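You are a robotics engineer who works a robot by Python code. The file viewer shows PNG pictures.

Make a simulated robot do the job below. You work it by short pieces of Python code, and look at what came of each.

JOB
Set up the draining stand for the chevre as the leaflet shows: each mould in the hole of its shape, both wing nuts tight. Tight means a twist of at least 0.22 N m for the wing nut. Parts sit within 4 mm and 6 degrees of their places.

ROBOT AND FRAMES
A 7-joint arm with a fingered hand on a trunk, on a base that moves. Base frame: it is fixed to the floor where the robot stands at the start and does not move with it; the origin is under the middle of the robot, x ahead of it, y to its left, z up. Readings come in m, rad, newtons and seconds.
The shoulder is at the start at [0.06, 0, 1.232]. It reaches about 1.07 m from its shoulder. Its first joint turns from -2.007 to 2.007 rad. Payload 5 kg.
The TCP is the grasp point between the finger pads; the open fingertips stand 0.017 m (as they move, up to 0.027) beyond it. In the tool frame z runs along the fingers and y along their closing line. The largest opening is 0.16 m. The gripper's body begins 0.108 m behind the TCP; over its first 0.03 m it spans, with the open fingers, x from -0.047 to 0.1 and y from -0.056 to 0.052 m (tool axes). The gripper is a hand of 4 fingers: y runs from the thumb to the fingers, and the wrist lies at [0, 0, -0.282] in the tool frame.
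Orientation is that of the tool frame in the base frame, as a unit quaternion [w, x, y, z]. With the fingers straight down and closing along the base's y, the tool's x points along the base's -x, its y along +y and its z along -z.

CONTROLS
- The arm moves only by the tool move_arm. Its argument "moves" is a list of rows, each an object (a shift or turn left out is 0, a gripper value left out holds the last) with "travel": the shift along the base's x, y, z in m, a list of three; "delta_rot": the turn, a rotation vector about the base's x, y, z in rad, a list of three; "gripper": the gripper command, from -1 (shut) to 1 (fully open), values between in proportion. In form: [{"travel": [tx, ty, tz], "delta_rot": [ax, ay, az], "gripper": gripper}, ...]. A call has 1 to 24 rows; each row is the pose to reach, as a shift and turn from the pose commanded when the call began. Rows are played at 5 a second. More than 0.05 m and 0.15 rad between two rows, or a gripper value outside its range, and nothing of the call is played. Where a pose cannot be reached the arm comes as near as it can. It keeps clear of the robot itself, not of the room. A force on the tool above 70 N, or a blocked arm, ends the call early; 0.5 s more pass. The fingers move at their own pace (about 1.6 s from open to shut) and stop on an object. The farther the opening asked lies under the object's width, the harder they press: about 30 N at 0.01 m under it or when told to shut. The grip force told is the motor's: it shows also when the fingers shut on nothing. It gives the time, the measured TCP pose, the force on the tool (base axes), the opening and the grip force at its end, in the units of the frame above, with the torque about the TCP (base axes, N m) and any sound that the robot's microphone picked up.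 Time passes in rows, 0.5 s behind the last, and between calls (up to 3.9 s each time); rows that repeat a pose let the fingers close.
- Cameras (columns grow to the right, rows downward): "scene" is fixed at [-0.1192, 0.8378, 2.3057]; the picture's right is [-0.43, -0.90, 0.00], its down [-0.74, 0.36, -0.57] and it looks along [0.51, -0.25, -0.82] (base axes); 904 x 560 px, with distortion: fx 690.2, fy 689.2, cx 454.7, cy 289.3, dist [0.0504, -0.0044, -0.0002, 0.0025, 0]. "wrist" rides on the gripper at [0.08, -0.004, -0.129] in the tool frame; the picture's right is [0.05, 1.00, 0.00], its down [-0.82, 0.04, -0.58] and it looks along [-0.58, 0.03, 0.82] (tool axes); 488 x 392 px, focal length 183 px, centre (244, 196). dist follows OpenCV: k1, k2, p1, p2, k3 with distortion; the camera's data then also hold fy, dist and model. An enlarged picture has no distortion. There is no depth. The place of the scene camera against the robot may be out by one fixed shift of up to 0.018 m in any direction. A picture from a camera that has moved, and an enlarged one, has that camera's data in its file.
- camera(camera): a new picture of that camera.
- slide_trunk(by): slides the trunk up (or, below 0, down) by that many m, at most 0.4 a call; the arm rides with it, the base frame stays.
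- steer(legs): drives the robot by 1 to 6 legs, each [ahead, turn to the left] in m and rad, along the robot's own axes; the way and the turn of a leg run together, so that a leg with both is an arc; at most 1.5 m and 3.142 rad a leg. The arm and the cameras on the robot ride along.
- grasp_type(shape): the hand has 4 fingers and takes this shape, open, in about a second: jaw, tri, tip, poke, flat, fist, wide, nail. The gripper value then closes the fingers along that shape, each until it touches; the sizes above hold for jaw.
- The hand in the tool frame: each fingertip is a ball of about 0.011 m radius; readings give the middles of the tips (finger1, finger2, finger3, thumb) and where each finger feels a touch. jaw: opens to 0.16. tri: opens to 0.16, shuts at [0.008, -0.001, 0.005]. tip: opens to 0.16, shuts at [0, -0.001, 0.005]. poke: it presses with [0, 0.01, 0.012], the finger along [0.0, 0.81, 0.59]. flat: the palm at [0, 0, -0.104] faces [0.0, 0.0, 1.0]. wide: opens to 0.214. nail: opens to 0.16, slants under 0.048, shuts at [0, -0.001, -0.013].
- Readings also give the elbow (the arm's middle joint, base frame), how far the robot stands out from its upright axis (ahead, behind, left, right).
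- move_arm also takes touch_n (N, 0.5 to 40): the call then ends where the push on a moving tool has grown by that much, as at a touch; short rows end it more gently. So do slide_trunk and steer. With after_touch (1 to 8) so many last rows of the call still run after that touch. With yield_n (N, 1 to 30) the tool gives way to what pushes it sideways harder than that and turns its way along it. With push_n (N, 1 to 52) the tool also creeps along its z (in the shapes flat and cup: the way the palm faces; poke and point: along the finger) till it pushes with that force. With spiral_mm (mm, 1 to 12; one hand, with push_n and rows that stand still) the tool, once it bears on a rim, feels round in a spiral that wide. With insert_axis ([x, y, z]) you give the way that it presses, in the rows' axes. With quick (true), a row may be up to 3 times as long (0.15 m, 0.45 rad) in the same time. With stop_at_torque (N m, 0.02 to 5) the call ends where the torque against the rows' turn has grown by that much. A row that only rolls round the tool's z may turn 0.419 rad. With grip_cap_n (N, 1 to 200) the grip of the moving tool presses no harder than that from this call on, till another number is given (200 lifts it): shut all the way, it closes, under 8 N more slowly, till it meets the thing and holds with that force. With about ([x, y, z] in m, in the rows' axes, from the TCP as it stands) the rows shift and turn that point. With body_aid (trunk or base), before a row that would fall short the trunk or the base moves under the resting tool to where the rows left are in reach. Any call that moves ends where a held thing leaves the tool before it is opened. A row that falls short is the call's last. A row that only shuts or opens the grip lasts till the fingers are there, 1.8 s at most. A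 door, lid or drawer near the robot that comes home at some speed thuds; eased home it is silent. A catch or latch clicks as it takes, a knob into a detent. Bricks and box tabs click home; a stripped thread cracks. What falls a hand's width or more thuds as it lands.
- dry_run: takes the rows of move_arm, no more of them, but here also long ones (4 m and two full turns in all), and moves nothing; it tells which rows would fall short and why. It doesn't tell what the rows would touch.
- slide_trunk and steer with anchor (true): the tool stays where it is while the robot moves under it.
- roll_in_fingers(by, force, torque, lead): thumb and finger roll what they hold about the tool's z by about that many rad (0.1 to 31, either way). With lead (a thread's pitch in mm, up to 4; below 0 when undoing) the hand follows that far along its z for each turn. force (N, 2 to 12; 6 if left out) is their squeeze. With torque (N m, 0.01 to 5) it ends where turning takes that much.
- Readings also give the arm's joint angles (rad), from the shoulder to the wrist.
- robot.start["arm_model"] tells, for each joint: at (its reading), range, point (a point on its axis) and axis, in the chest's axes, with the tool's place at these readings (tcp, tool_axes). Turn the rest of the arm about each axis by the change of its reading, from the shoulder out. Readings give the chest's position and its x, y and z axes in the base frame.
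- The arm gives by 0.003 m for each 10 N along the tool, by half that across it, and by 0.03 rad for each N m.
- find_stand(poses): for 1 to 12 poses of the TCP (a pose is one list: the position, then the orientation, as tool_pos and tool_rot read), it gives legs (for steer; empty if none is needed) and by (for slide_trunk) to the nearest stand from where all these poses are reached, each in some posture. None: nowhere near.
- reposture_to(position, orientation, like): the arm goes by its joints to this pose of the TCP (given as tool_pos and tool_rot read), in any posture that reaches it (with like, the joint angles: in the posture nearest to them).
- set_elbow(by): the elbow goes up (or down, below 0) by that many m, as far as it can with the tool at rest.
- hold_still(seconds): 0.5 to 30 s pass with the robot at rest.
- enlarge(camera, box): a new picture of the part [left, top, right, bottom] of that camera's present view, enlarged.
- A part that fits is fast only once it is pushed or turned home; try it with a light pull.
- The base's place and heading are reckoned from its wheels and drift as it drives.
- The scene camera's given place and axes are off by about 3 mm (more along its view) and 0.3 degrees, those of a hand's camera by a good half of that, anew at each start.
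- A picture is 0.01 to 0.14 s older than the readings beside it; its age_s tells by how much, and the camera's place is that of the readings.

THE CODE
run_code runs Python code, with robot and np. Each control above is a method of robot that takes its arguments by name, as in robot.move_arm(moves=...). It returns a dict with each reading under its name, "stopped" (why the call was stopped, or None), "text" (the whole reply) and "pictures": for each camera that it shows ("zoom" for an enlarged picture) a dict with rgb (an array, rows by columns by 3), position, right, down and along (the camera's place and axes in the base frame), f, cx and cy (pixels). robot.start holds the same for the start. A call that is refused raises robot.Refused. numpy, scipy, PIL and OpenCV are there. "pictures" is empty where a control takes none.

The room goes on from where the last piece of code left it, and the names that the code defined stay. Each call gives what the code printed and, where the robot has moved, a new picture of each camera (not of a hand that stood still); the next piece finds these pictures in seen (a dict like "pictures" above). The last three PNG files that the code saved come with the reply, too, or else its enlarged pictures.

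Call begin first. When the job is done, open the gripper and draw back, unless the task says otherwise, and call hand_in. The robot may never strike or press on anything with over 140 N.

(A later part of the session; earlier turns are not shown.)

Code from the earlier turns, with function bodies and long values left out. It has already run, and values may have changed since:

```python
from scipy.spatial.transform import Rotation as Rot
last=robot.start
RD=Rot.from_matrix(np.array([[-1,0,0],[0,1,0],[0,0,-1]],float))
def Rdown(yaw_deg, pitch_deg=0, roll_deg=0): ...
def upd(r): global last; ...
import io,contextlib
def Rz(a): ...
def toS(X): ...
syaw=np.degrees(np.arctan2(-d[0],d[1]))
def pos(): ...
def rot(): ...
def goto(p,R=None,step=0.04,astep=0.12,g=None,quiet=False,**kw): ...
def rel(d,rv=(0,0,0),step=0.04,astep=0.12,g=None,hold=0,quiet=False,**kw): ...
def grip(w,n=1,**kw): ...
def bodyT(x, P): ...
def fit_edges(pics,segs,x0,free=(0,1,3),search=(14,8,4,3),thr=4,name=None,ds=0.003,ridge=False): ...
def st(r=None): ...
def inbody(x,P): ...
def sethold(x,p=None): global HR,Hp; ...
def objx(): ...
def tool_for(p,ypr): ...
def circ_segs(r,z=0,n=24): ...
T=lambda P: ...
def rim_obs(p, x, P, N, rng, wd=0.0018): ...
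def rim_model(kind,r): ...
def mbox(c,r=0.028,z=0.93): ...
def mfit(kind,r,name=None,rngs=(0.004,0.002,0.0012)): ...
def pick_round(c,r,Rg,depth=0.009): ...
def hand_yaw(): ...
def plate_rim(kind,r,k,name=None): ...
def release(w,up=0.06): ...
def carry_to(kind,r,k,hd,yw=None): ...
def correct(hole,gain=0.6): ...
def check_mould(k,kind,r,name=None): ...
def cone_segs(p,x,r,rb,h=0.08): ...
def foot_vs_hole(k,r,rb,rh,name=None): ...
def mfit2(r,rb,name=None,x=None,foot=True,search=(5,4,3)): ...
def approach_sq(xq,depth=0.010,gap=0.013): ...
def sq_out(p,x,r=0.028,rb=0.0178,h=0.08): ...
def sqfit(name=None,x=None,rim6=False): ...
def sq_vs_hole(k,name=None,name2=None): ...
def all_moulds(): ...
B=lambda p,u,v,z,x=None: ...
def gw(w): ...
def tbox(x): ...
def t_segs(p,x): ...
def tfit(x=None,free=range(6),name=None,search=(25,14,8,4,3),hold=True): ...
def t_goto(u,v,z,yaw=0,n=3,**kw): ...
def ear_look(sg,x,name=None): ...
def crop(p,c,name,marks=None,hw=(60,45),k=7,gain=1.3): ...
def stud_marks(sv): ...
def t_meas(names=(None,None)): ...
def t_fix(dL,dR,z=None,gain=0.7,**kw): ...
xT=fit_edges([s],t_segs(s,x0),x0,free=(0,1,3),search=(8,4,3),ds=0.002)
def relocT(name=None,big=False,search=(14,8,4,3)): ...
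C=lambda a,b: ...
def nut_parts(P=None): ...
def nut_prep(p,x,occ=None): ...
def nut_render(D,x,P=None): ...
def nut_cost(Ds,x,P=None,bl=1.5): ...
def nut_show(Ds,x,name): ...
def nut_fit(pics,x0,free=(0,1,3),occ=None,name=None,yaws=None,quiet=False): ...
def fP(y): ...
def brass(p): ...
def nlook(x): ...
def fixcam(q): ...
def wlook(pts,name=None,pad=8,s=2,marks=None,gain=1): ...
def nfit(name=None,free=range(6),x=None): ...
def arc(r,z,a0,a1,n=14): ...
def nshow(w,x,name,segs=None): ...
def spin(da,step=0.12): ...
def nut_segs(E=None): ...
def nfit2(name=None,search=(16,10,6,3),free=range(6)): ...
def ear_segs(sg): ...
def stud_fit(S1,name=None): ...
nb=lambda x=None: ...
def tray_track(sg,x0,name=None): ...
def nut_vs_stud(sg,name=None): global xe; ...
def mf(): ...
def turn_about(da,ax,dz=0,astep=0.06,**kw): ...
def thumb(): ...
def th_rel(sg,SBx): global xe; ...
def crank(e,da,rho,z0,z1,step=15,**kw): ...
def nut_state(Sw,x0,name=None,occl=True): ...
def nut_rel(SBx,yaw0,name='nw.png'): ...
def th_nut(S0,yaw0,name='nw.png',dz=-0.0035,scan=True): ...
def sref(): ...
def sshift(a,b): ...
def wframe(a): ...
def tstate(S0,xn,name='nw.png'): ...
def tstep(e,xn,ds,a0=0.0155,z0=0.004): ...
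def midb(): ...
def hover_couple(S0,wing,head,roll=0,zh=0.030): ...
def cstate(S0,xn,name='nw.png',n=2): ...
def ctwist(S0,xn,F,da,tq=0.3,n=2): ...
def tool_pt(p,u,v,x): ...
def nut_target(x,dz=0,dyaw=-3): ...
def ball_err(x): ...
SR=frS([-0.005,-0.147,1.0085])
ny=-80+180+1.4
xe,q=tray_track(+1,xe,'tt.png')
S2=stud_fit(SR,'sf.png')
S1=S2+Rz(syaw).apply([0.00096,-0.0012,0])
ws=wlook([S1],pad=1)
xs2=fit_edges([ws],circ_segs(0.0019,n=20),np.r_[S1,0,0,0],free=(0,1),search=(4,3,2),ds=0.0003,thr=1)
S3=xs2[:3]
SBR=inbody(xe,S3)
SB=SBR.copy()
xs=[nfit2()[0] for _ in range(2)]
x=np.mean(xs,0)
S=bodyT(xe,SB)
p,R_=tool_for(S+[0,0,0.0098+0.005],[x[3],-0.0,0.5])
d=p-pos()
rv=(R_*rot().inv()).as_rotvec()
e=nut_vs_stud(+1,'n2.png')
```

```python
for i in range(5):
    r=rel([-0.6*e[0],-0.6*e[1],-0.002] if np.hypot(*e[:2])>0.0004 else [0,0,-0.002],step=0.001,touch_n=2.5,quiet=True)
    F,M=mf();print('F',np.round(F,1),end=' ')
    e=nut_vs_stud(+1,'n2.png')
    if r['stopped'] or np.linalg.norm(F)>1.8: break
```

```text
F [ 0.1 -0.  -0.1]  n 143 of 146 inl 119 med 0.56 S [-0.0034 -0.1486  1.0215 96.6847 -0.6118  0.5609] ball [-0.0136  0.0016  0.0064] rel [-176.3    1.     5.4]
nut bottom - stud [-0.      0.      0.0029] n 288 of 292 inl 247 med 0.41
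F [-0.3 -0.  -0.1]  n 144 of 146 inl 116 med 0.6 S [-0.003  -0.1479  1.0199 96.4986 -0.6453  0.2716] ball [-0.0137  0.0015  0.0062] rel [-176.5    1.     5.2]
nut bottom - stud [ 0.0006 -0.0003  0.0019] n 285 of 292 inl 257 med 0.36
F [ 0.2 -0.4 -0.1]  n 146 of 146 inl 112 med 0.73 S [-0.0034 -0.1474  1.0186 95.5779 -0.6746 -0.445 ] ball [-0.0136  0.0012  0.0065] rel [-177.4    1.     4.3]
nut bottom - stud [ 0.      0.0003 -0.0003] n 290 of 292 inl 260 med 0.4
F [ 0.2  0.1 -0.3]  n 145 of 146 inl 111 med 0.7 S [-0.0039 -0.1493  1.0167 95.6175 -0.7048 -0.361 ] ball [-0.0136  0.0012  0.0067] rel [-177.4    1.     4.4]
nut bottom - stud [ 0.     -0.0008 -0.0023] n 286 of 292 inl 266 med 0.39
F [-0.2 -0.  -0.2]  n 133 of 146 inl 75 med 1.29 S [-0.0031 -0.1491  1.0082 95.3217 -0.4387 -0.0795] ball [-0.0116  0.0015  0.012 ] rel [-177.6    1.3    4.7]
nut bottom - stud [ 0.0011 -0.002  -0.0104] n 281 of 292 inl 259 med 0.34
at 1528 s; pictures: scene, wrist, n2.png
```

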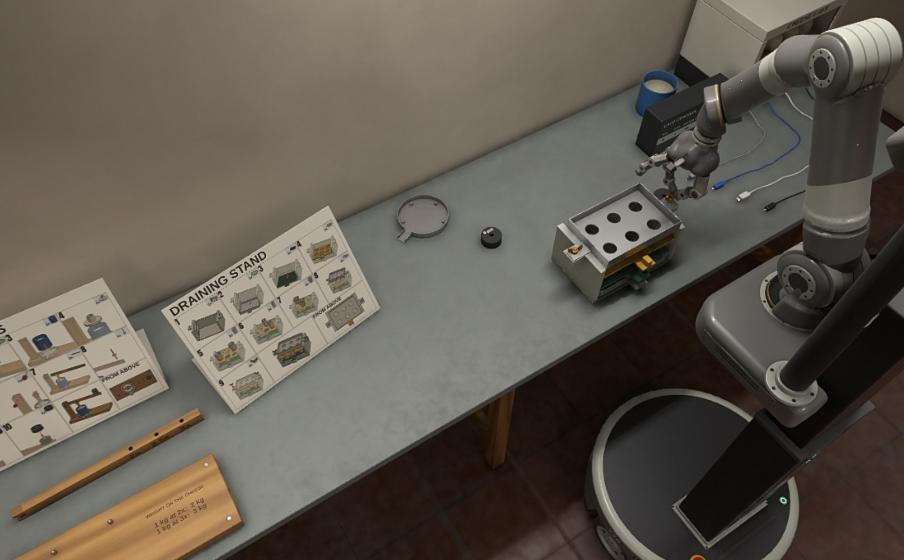

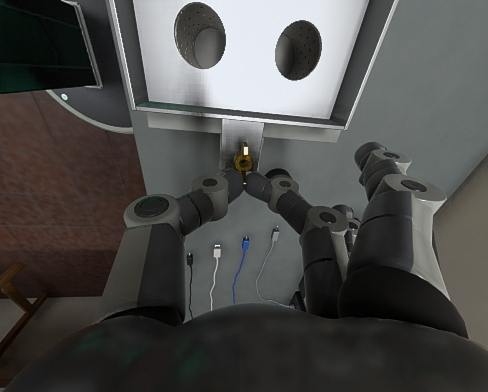

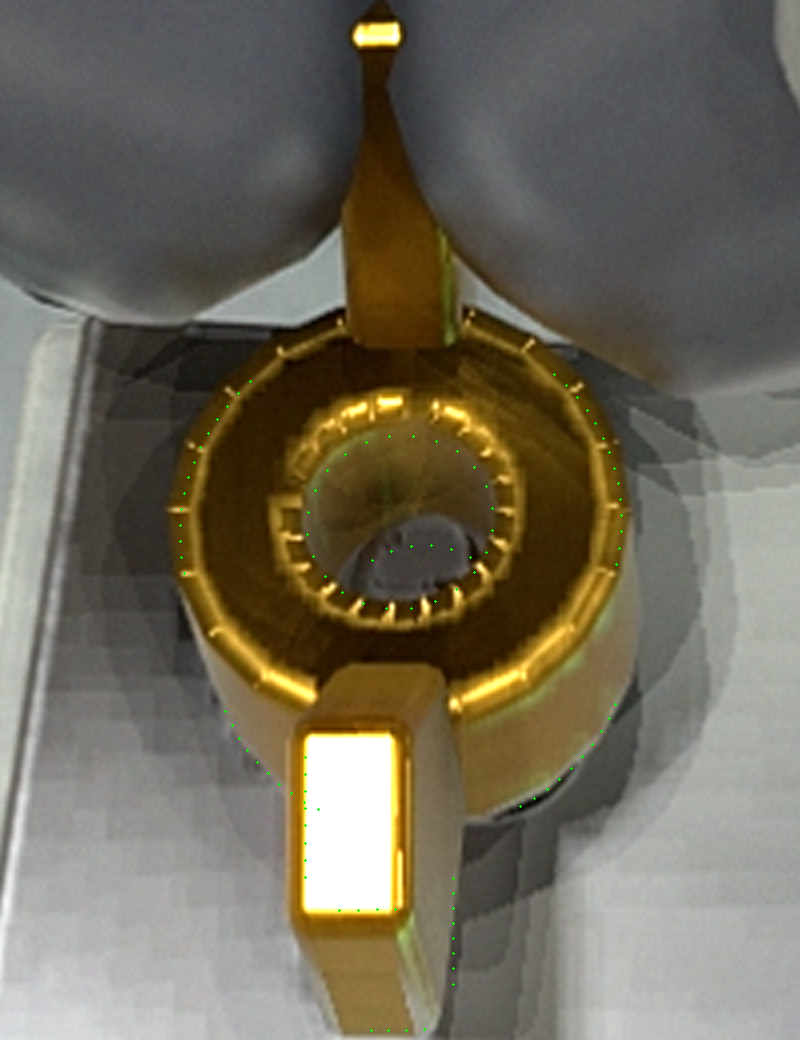

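```python
Hp=np.array([0.0136,-0.0010,0.0118]);HR=RD.inv()*Rot.from_euler('ZYX',[-178.0,1.2,4.7],degrees=True)
def nvs(sg):
    global xe
    xe,q=tray_track(sg,xe);S=bodyT(xe,SB);e=nb()-S;print('nut bottom - stud',Rz(-syaw).apply(e),q);return e
e=nvs(+1)
for i in range(6):
    r=rel([0,0,-0.0013],step=0.00065,touch_n=2.5,quiet=True)
    F,M=mf();print('F',np.round(F,1),end=' ')
    e=nvs(+1)
    if r['stopped'] or F[2]>1.2 or np.linalg.norm(F)>2.5: break
nshow(nlook(objx()),objx(),'n2.png')
```

```text
nut bottom - stud [ 0.0004  0.0001 -0.0048] n 285 of 292 inl 256 med 0.32
F [-0.5 -1.4 -0. ] nut bottom - stud [ 0.0008  0.0006 -0.0048] n 282 of 292 inl 248 med 0.31
F [-1.  -1.6  0.1] nut bottom - stud [ 0.0008  0.0004 -0.0071] n 275 of 292 inl 249 med 0.36
F [ 0.1 -1.4  0.4] nut bottom - stud [ 0.0001  0.0005 -0.0082] n 270 of 292 inl 249 med 0.31
t 1533.0 pos [ 0.7018 -0.1613  1.0194] S [-0.0029 -0.1613] ypr [-80.6   2.    4.8] Fs [ 0.3 -4.3 -2.5] Ms [-0.06 -0.05  0.01] gap 0.0059 gf 20.0 STOP: stopped in row 2: the force on the tool changed by as much as was asked; the commanded pose now lies on the row's line, as far along as the tool got {'touch': [None, [-0.0007, 0.0013, 0.0032], None, [0.0, -0.0034, 0.0027]], 'stopped in row 2': "the force on the tool changed by as much as was asked; the commanded pose now lies on the row's line, as far along as the tool got"}
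F [ 0.7 -4.  -1.9] nut bottom - stud [-0.0003 -0.0003 -0.0106] n 258 of 292 inl 243 med 0.29
at 1534 s; pictures: scene, wrist, n2.png
```

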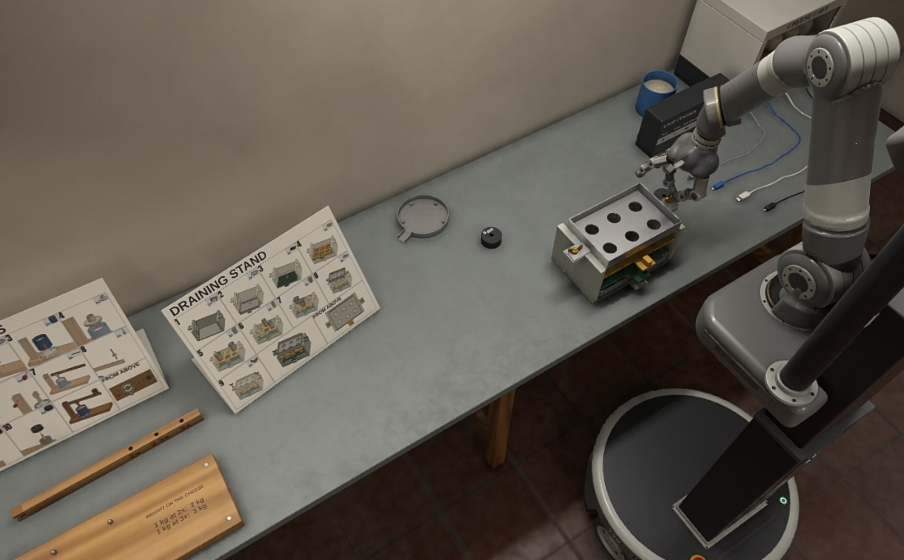

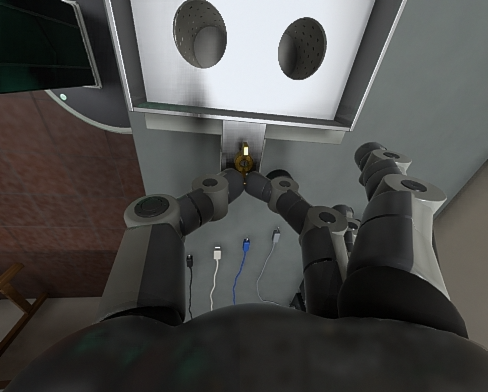

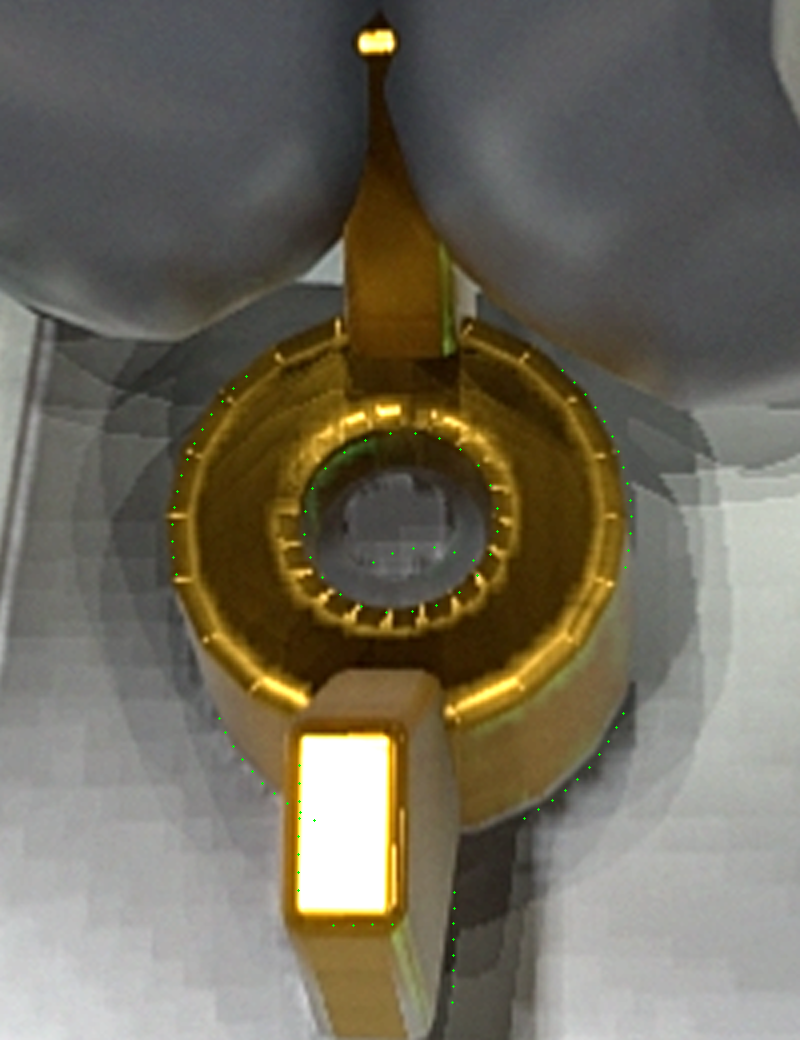

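```python
rel(Rz(syaw).apply([0,-0.0008,-0.0004]),quiet=True);print(mf())
for i in range(2):
    r=turn_about(-30,objx()[:3],dz=-0.0001,stop_at_torque=0.2);st()
    F,M=mf();print(F,M);e=nvs(+1)
    if r['stopped']: break
    if np.linalg.norm(F)>3: rel(np.clip(Rz(syaw).apply(F)*0.0002,-0.001,0.001),quiet=True);print(mf())
nshow(nlook(objx()),objx(),'n2.png')
```

```text
(array([-0.9688, -3.6043,  0.4   ]), array([-0.0045, -0.0397,  0.    ]))
t 1537.0 pos [ 0.6937 -0.1621  1.0192] S [-0.011  -0.1613] ypr [-110.6    1.7    5. ] Fs [0.5 0.2 0.6] Ms [-0.   -0.01  0.03] gap 0.0055 gf 20.2  {'touch': [None, [0.0007, 0.0001, 0.0039], None, [0.0001, -0.0023, 0.0026]]}
[ 0.4974 -0.4987  0.04  ] [-0.0111 -0.0088  0.    ]
nut bottom - stud [ 0.0002 -0.0009 -0.0106] n 241 of 292 inl 234 med 0.29
t 1539.6 pos [ 0.6866 -0.1573  1.0196] S [-0.0175 -0.1558] ypr [-140.5    1.5    4.9] Fs [-0.5 -3.  -3.4] Ms [-0.03  0.    0.01] gap 0.0048 gf 19.7  {'touch': [None, [-0.0001, 0.0016, 0.0039], None, [0.0004, -0.0024, 0.0028]]}
[-1.2641 -2.2931 -2.65  ] [0.0034 0.0298 0.    ]
nut bottom - stud [-0.0001 -0.0009 -0.0103] n 272 of 292 inl 256 med 0.3
(array([-2.6441, -0.2461, -0.6   ]), array([0.032 , 0.0165, 0.    ]))
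at 1541 s; pictures: scene, wrist, n2.png
```

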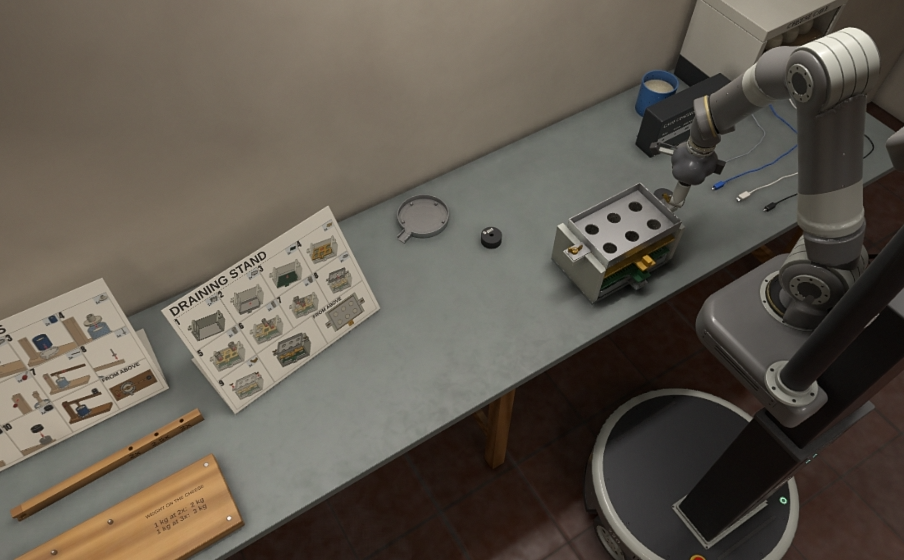

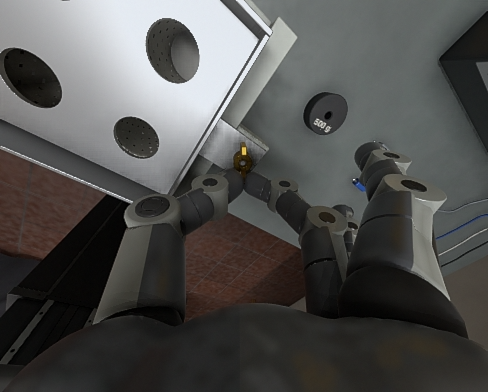

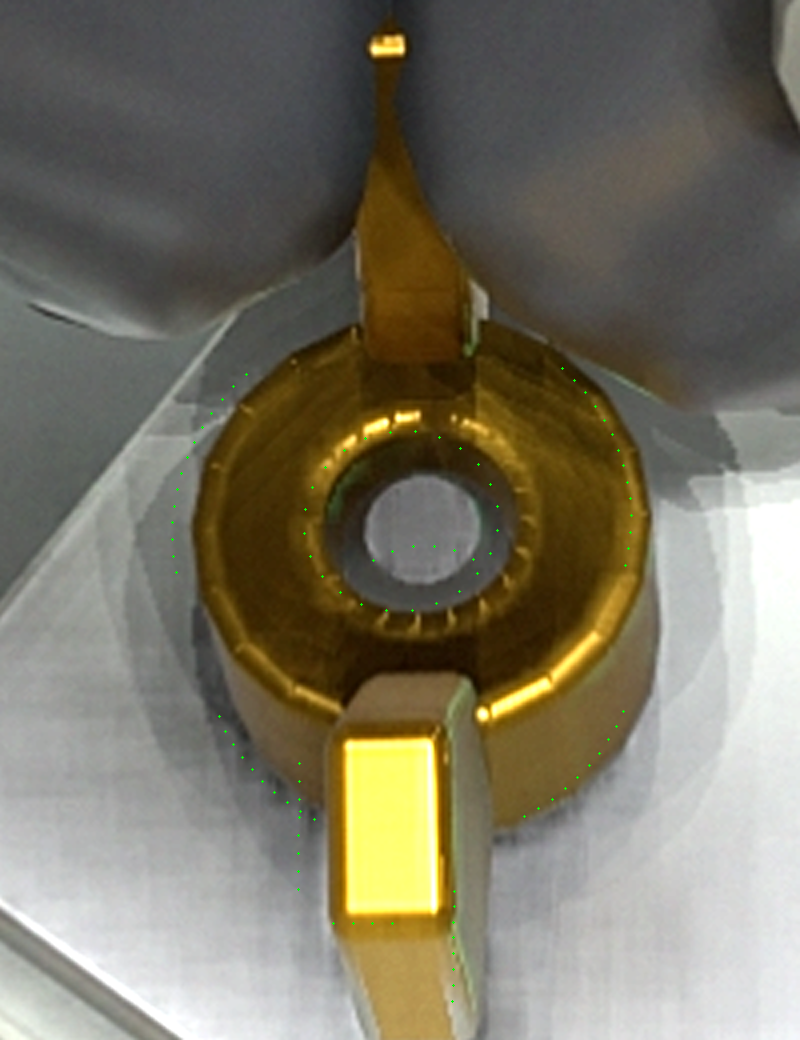

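```python
xn=objx()
grip(0.014,n=3,grip_cap_n=200);print(mf())
rel([0,0,0.03],step=0.004,touch_n=3);rel([0,0,0.055])
SRw=bodyT(xe,SB);print(SRw)
spin(-48);Rc=Rdown(syaw+180-15);goto(pos(),Rc)
r=upd(robot.grasp_type(shape='jaw'));grip(0.15,n=2);print(last['fingertips'],last['joint angles'])
TB=np.array(last['fingertips'][3]);print(TB)
xn=nut_fit([nlook(SRw)],np.r_[SRw,xn[3],0,0],free=(0,1,3),name='nw.png',yaws=xn[3]+np.arange(-90,90,10))
```

```text
t 1542.9 pos [ 0.688  -0.1583  1.0186] S [-0.0163 -0.1569] ypr [-140.4    1.7    4.9] Fs [-0.8  0.1 -0. ] Ms [-0.04 -0.01 -0.04] gap 0.0126 gf 0.1  
(array([-0.1281,  0.0245,  0.1   ]), array([ 0.0298, -0.0034,  0.02  ]))
t 1545.5 pos [ 0.6897 -0.1572  1.0482] S [-0.0145 -0.156 ] ypr [-140.4    1.7    4.8] Fs [-0.6  0.4  0.3] Ms [ 0.04 -0.01 -0.01] gap 0.0131 gf 0.1  
t 1546.3 pos [ 0.6878 -0.1546  1.105 ] S [-0.0161 -0.1532] ypr [-140.5    1.6    5. ] Fs [ 0.1 -0.4  0. ] Ms [0.   0.02 0.  ] gap 0.0131 gf 0.0  
[ 0.6974 -0.1476  1.0085]
t 1548.6 pos [ 0.6869 -0.1569  1.1069] S [-0.0172 -0.1554] ypr [171.8  -0.1   0.1] Fs [0.5 0.  0.1] Ms [-0.03  0.01  0.03] gap 0.0136 gf 0.0  
t 1550.6 pos [ 0.687  -0.157   1.1066] S [-0.0171 -0.1555] ypr [171.7  -0.1   0.1] Fs [-0.2  0.2 -0.1] Ms [ 0.    0.01 -0.02] gap 0.1501 gf 0.1  
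[[0.0299, 0.0847, 0.0065], [0.0004, 0.0851, 0.0073], [-0.0302, 0.0843, 0.0061], [-0.0004, -0.0847, 0.0041]] [-0.532, 0.206, -0.822, 2.176, -0.059, 0.972, 1.161]
[-0.0004 -0.0847  0.0041]
nut [ 0.6951 -0.1472  1.0085 41.4905  0.      0.    ] cost/area 0.073
at 1551 s; pictures: scene, wrist, nw.png
```

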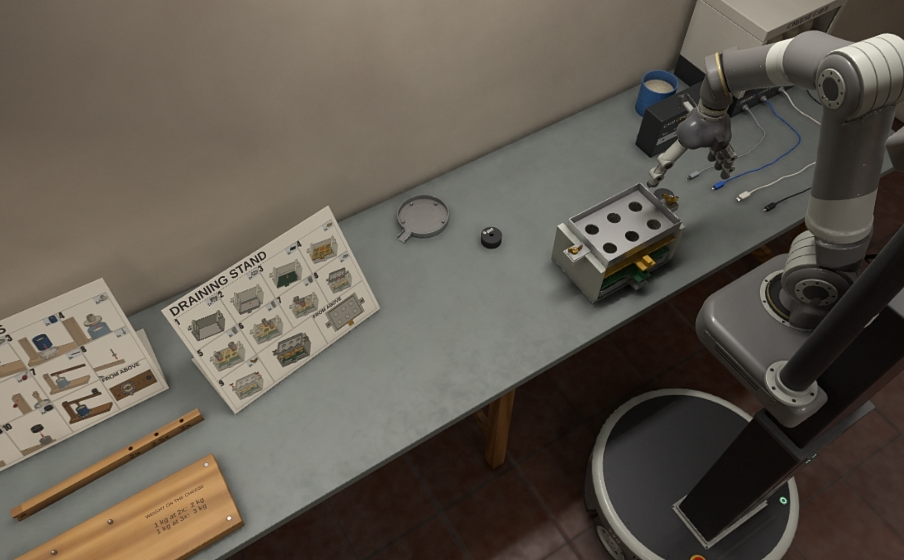

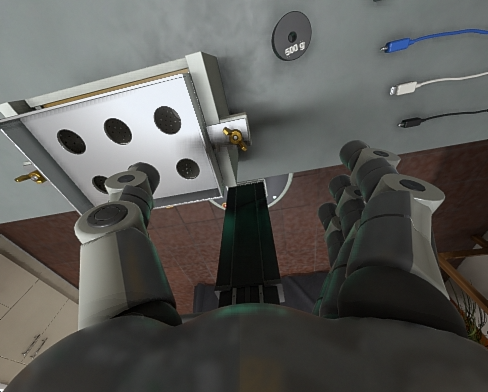

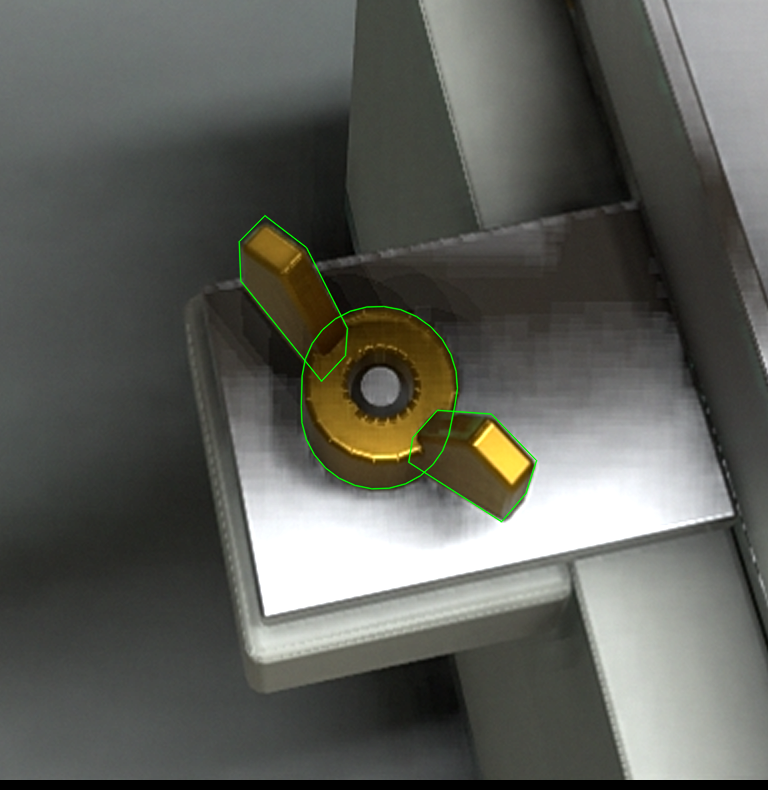

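```python
SRw=np.array([0.6968,-0.1474,1.0085])
def pol(a,r_,z): return np.array([r_*np.cos(np.radians(a)),r_*np.sin(np.radians(a)),z])
goto(pos()+SRw+pol(125,0.020,0.035)-thumb(),Rc,step=0.015)
TB=np.array(last['fingertips'][3]);print(TB)
e,xn=th_nut(SRw,41.5,dz=-0.0002,scan=False)
rel(pol(125,0.020,0.018)-e,step=0.003,touch_n=3)
e,xn=th_nut(SRw,41.5,dz=-0.0002,scan=False)
rel(pol(120,0.020,0.0065)-e,step=0.002,touch_n=3)
e,xn=th_nut(SRw,41.5,dz=-0.0002,scan=False);print(mf(),last['fingertips'][3])
```

```text
t 1552.3 pos [ 0.6745 -0.2148  1.0436] S [-0.0359 -0.2116] ypr [171.4  -0.2  -0.2] Fs [0.5 0.2 0.3] Ms [0.   0.01 0.  ] gap 0.1496 gf 0.0  
[ 0.0007 -0.087   0.0042]
nut [ 0.6968 -0.1475  1.0083 41.9384  0.      0.    ] cost/area 0.067
thumb r 0.0206 ang 114.8 z 0.0312 wing 41.93837088004406
t 1553.7 pos [ 0.6716 -0.2175  1.0327] S [-0.0391 -0.2139] ypr [171.5  -0.1  -0.1] Fs [-0.6  0.4  0.6] Ms [0.   0.   0.01] gap 0.1496 gf 0.0  
nut [ 0.6971 -0.1471  1.0083 41.7502  0.      0.    ] cost/area 0.062
thumb r 0.0196 ang 127.5 z 0.0202 wing 41.75016557038193
t 1555.5 pos [ 0.6736 -0.2161  1.0194] S [-0.0369 -0.2128] ypr [171.5  -0.1  -0.1] Fs [-0.7 -0.4  0. ] Ms [ 0.    0.02 -0.01] gap 0.1496 gf 0.1  
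nut [ 0.6975 -0.1481  1.0083 41.9495  0.      0.    ] cost/area 0.084
thumb r 0.0208 ang 119.9 z 0.0069 wing 41.949539965660584
(array([-0.1241,  0.507 ,  0.3   ]), array([ 0.0298, -0.0034,  0.03  ])) [0.0007, -0.087, 0.0042]
at 1556 s; pictures: scene, wrist, nw.png
```

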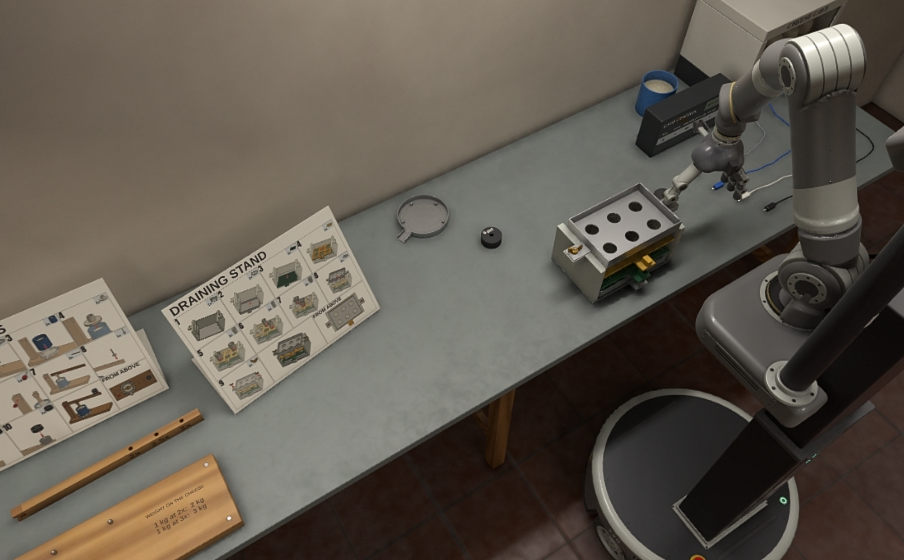

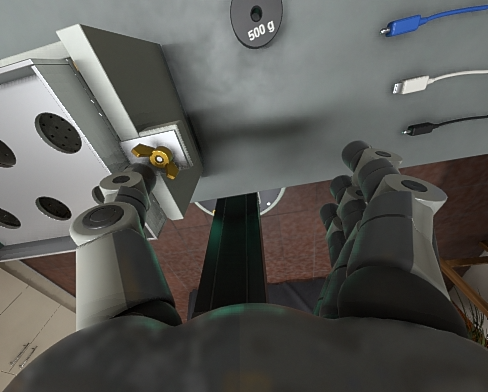

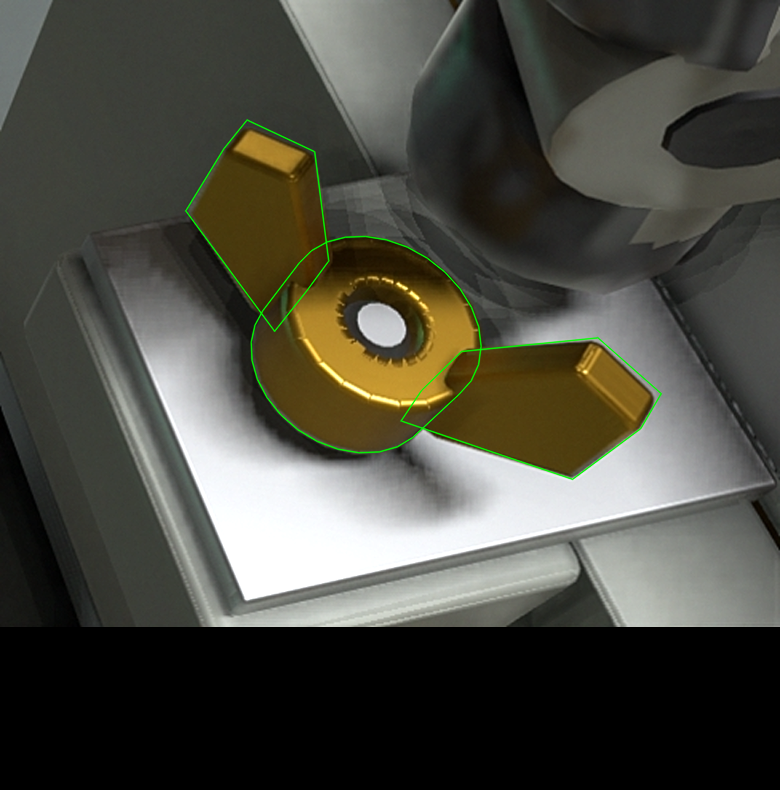

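```python
TB=np.array([0.0003,-0.0875,0.0042])
e,xn=th_nut(SRw,41.5,dz=-0.0002,scan=False)
r=crank(e,-360,0.0198,0.0063,0.0055,step=15,touch_n=6);print(mf())
e,xn=th_nut(SRw,80,dz=-0.001)
```

```text
nut [ 0.6975 -0.1481  1.0083 41.8241  0.      0.    ] cost/area 0.081
thumb r 0.0215 ang 119.9 z 0.0070 wing 41.824136975023
t 1561.7 pos [ 0.674  -0.2181  1.0186] S [-0.0368 -0.2148] ypr [171.5  -0.2  -0.1] Fs [-1.8 -0.8  1. ] Ms [ 0.01 -0.01  0.15] gap 0.1516 gf 0.0  {'touch': [None, None, None, [0.0114, -0.0899, 0.0008]]}
(array([-2.0141,  0.1661, -0.08  ]), array([0.0133, 0.0287, 0.16  ]))
nut [ 0.6964 -0.1474  1.0075 83.2691  0.      0.    ] cost/area 0.078
thumb r 0.0185 ang 119.4 z 0.0059 wing 83.26906369458878
at 1562 s; pictures: scene, wrist, nw.png
```

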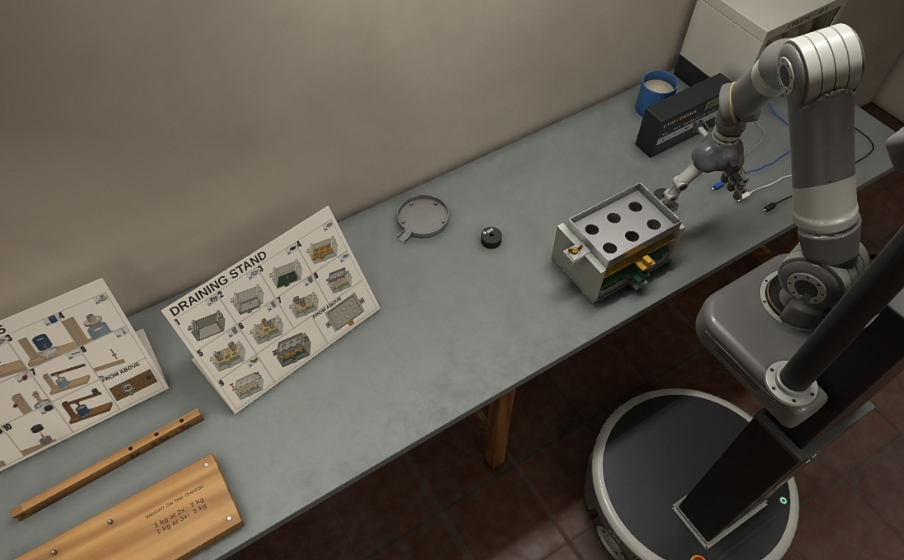

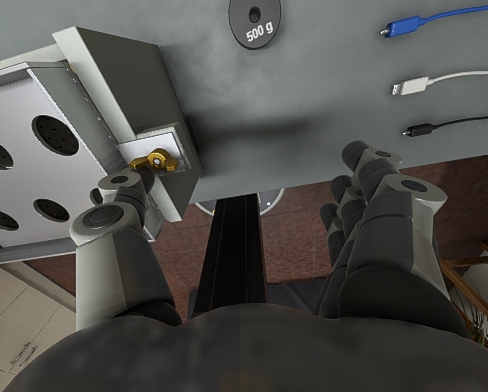

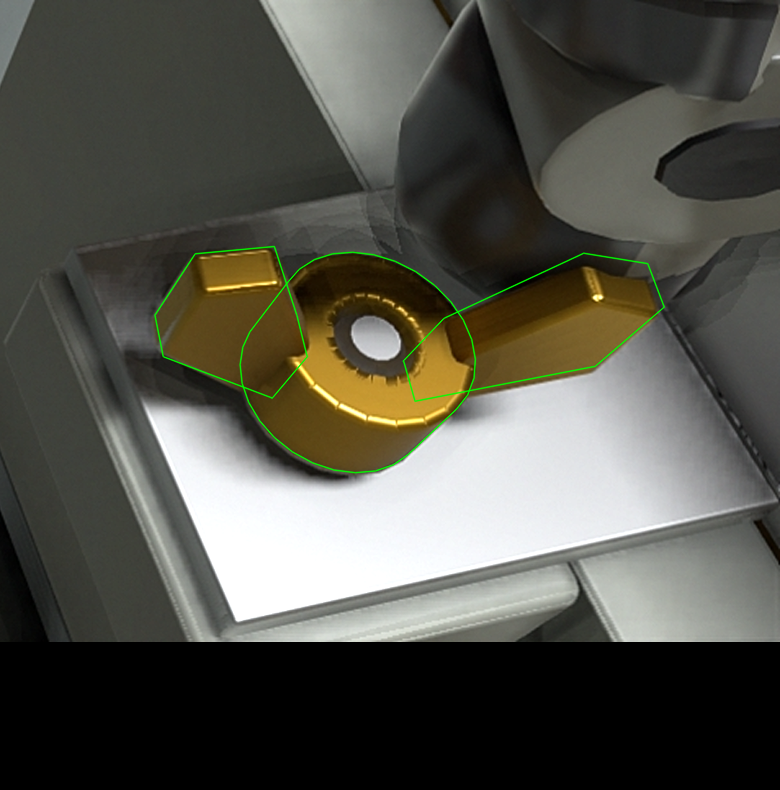

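```python
for k,(z0,z1,dz) in enumerate([(0.0055,0.0048,-0.002),(0.0047,0.004,-0.003)]):
    r=crank(e,-360,0.0196,z0,z1,step=15,touch_n=6);print(mf())
    e,xn=th_nut(SRw,80,dz=dz)
    if r['stopped']: break
```

```text
t 1567.7 pos [ 0.6723 -0.2164  1.0171] S [-0.0383 -0.2129] ypr [171.4  -0.2  -0.2] Fs [-1.7 -1.2  0.5] Ms [ 0.05 -0.01  0.15] gap 0.1516 gf 0.0  {'touch': [None, None, None, [0.0116, -0.0887, 0.0014]]}
(array([-2.3426, -0.2498, -0.18  ]), array([-0.0353,  0.0442,  0.12  ]))
nut [ 0.6963 -0.1471  1.0065 89.6988  0.      0.    ] cost/area 0.096
thumb r 0.0203 ang 121.4 z 0.0042 wing 89.69882307224479
t 1573.6 pos [ 0.6745 -0.2166  1.0154] S [-0.0361 -0.2134] ypr [171.5  -0.4  -0.1] Fs [-2.3 -0.4  0.5] Ms [-0.   -0.03  0.12] gap 0.1507 gf 0.0  {'touch': [None, None, None, [0.011, -0.0901, 0.0021]]}
(array([-1.7469,  0.126 ,  0.07  ]), array([-0.042 , -0.0154,  0.17  ]))
nut [ 0.6978 -0.1466  1.0055 84.5013  0.      0.    ] cost/area 0.096
thumb r 0.0196 ang 120.6 z 0.0027 wing 84.50127125322538
at 1574 s; pictures: scene, wrist, nw.png
```

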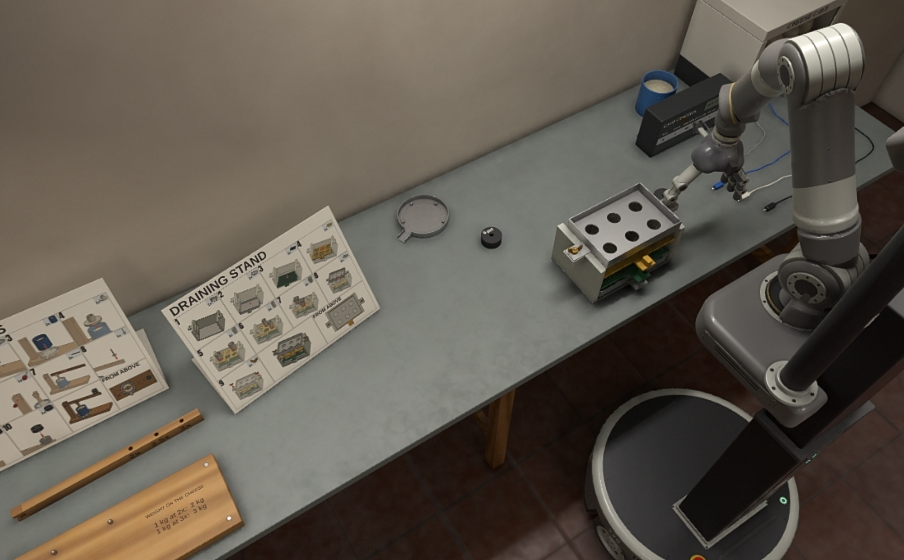

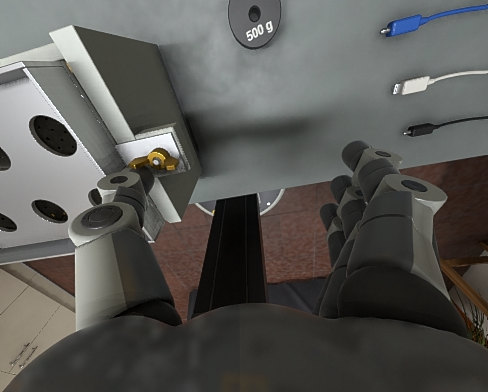

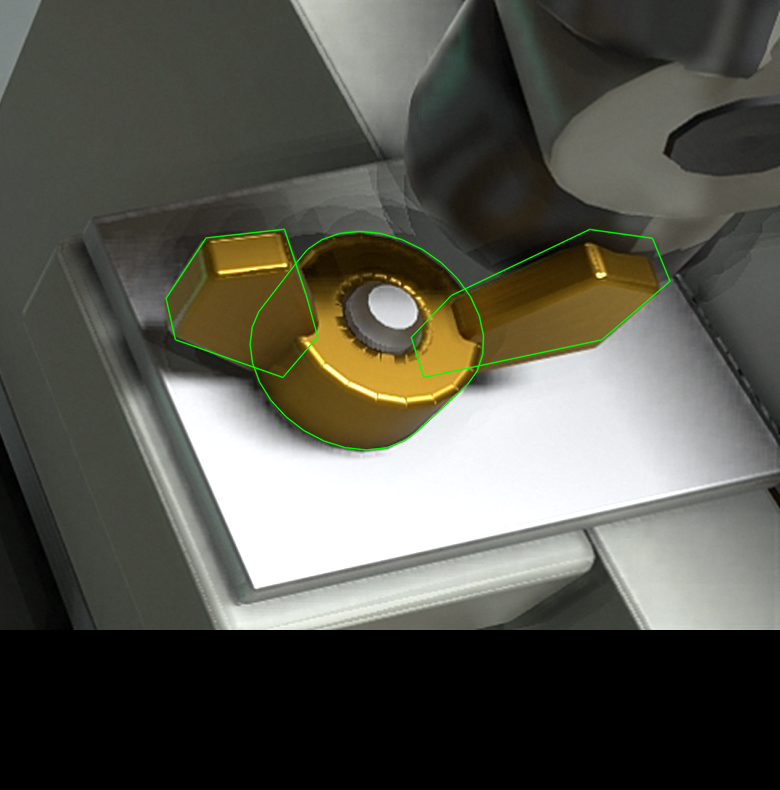

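```python
r=crank(e,-360,0.0196,0.0042,0.0038,step=15,touch_n=6);print(mf())
e,xn=th_nut(SRw,80,dz=-0.0035)
```

```text
t 1579.7 pos [ 0.6732 -0.2162  1.0153] S [-0.0373 -0.2128] ypr [171.5  -0.4  -0.1] Fs [-3.1 -1.5  0.3] Ms [0.   0.02 0.23] gap 0.1504 gf 0.1  {'touch': [None, None, None, [0.0106, -0.0906, 0.0022]]}
(array([-2.7357, -1.061 ,  0.63  ]), array([ 0.0795, -0.0089,  0.23  ]))
nut [ 0.6972 -0.1469  1.005  87.2831  0.      0.    ] cost/area 0.106
thumb r 0.0205 ang 121.0 z 0.0031 wing 87.28311696267693
at 1580 s; pictures: scene, wrist, nw.png
```

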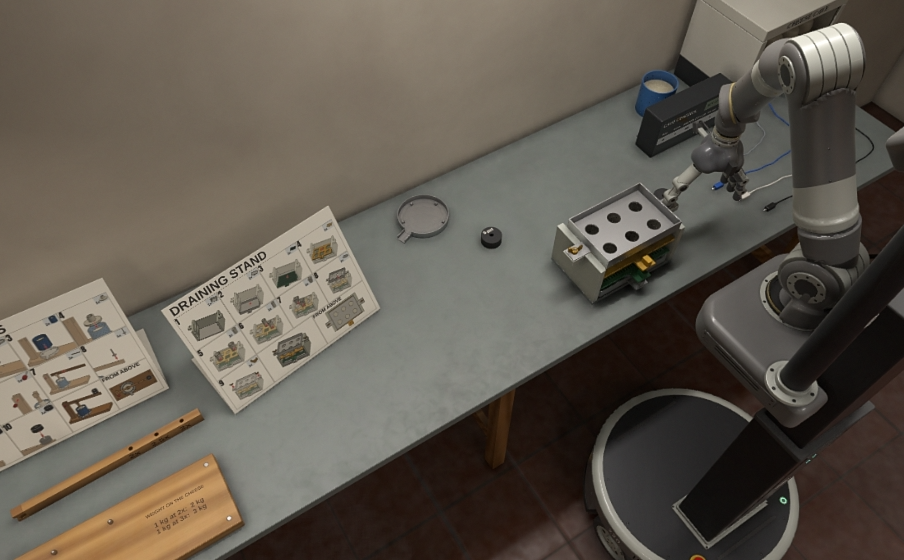

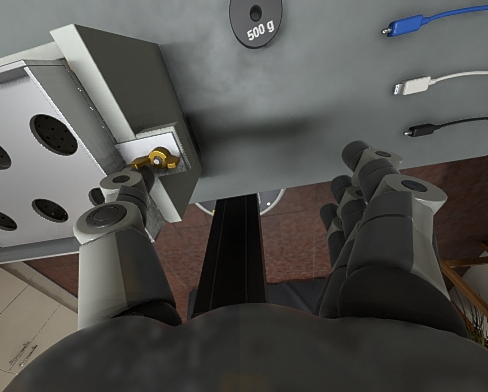

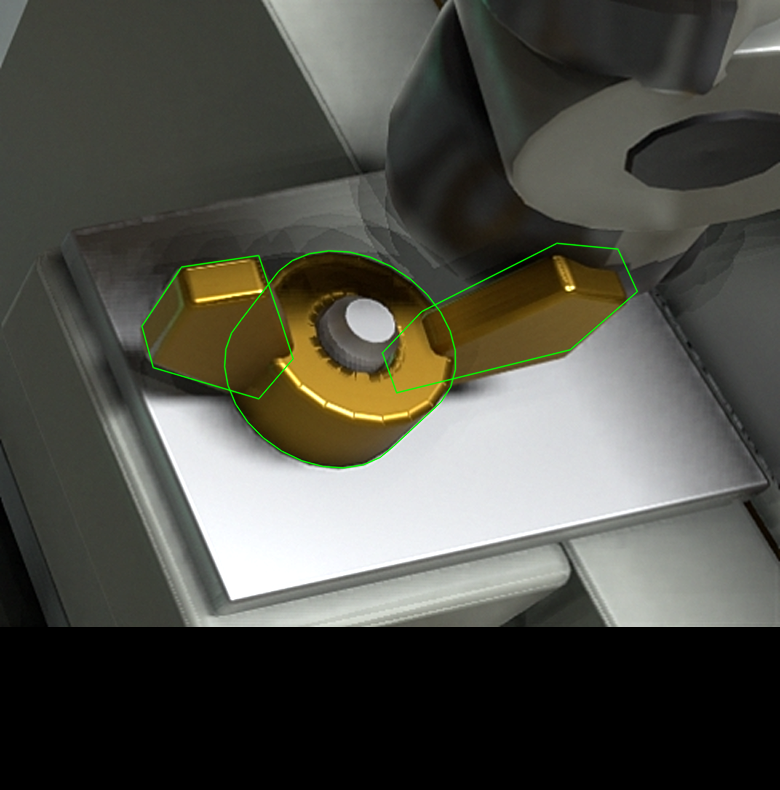

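```python
r=crank(e,-80,0.0188,0.0040,0.0040,step=8,touch_n=8);print(mf())
e,xn=th_nut(SRw,20,dz=-0.0035)
```

```text
t 1582.0 pos [ 0.6834 -0.2151  1.0163] S [-0.0271 -0.2129] ypr [172.2  -0.6  -0.1] Fs [0.6 0.4 0.5] Ms [-0.01  0.01  0.01] gap 0.1504 gf 0.1 STOP: stopped in row 6: the force on the tool changed by as much as was asked; the commanded pose now lies on the row's line, as far along as the tool got {'stopped in row 6': "the force on the tool changed by as much as was asked; the commanded pose now lies on the row's line, as far along as the tool got"}
(array([-0.7707,  0.9319, -0.58  ]), array([-0.0386,  0.0144,  0.16  ]))
nut [ 0.6978 -0.1476  1.005  57.8149  0.      0.    ] cost/area 0.076
thumb r 0.0202 ang 95.2 z 0.0033 wing 57.81494533805897
at 1583 s; pictures: scene, wrist, nw.png
```

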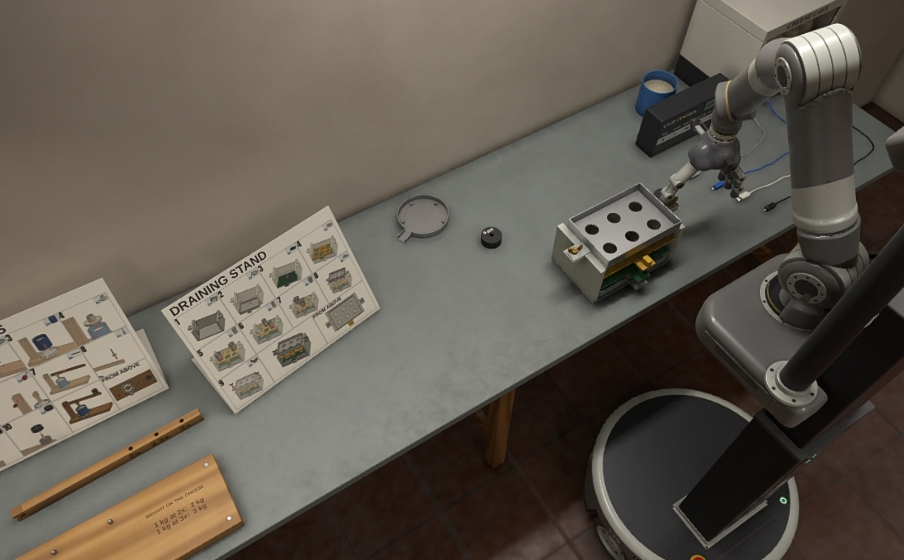

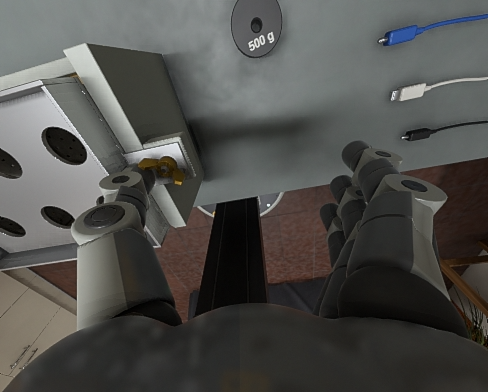

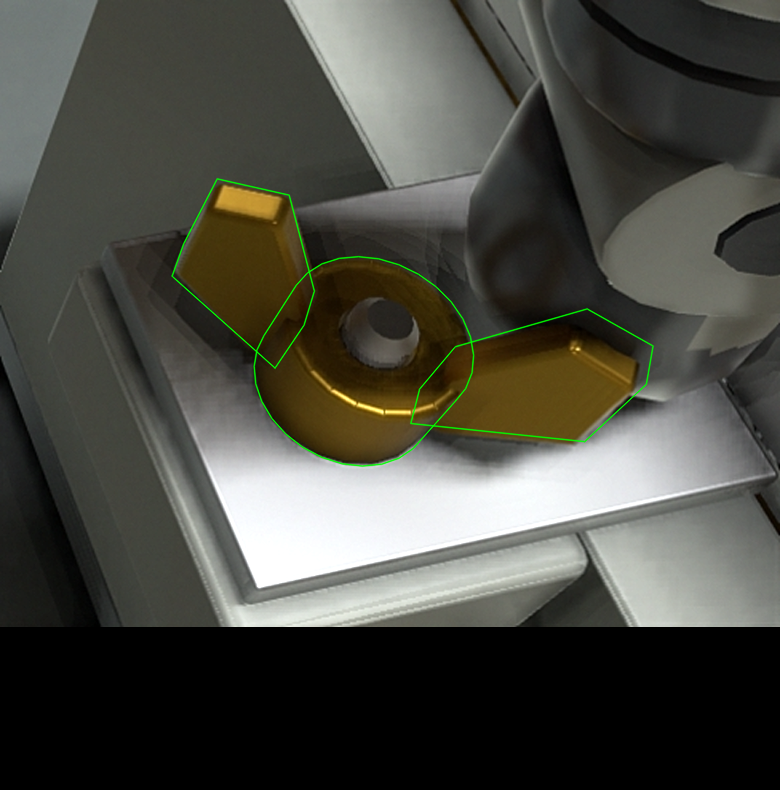

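```python
def tstate2(S0,xn,name='nw.png'):
    F,M=mf();F=Rz(syaw).apply(F)
    with contextlib.redirect_stdout(io.StringIO()): e,x=th_nut(S0,xn[3],scan=False,name=name)
    aw,nn=wframe(x[3])
    print('wing %.1f ball along %.4f n %.4f z %.4f | Fn %.1f Fa %.1f Fz %.1f | tau %.3f'%(x[3],e@aw,e@nn,e[2],-F@nn,-F@aw,-F[2],-F@nn*min(e@aw,0.018)),'nut',np.round(x[:2],4))
    return e,x,-F@nn,-F@aw
aw,nn=wframe(xn[3]);rel((0.0148-e@aw)*aw+[0,0,0.004-e[2]],quiet=True,touch_n=4)
e,xn,Fn,Fa=tstate2(SRw,xn)
for i in range(10):
    aw,nn=wframe(xn[3]);rad=np.r_[e[:2],0]/np.hypot(*e[:2]);tg=np.array([rad[1],-rad[0],0])
    corr=np.clip(0.4*(0.0148-e@aw)-0.0003*Fa,-0.0015,0.001)
    rel(0.0025*(0.7*tg+0.3*nn)+corr*aw,quiet=True,step=0.001)
    e,xn,Fn,Fa=tstate2(SRw,xn+[0,0,0,-4,0,0])
    if Fn>10 or xn[3]<14 or e@wframe(xn[3])[0]>0.018: break
```

```text
wing 57.6 ball along 0.0147 n -0.0120 z 0.0044 | Fn 2.3 Fa -0.8 Fz 0.2 | tau 0.033 nut [ 0.6963 -0.1477]
Traceback (most recent call last):
  File "code172", line 13, in nlook
    def nlook(x): return wlook([x[:3]],pad=1)
                         ~~~~~^^^^^^^^^^^^^^^
  File "code174", line 8, in wlook
    q=fixcam(_wlook(pts,None,pad,s))
             ~~~~~~^^^^^^^^^^^^^^^^
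  File "code19", line 63, in wlook
    p=wworld(flip(robot.camera(camera='wrist')['pictures']['wrist']))
  File "code19", line 54, in wworld
    q=corr(p,xw);R=Rz(DR[2])
TypeError: 'numpy.float64' object is not callable
at 1585 s; pictures: scene, wrist, nw.png
```

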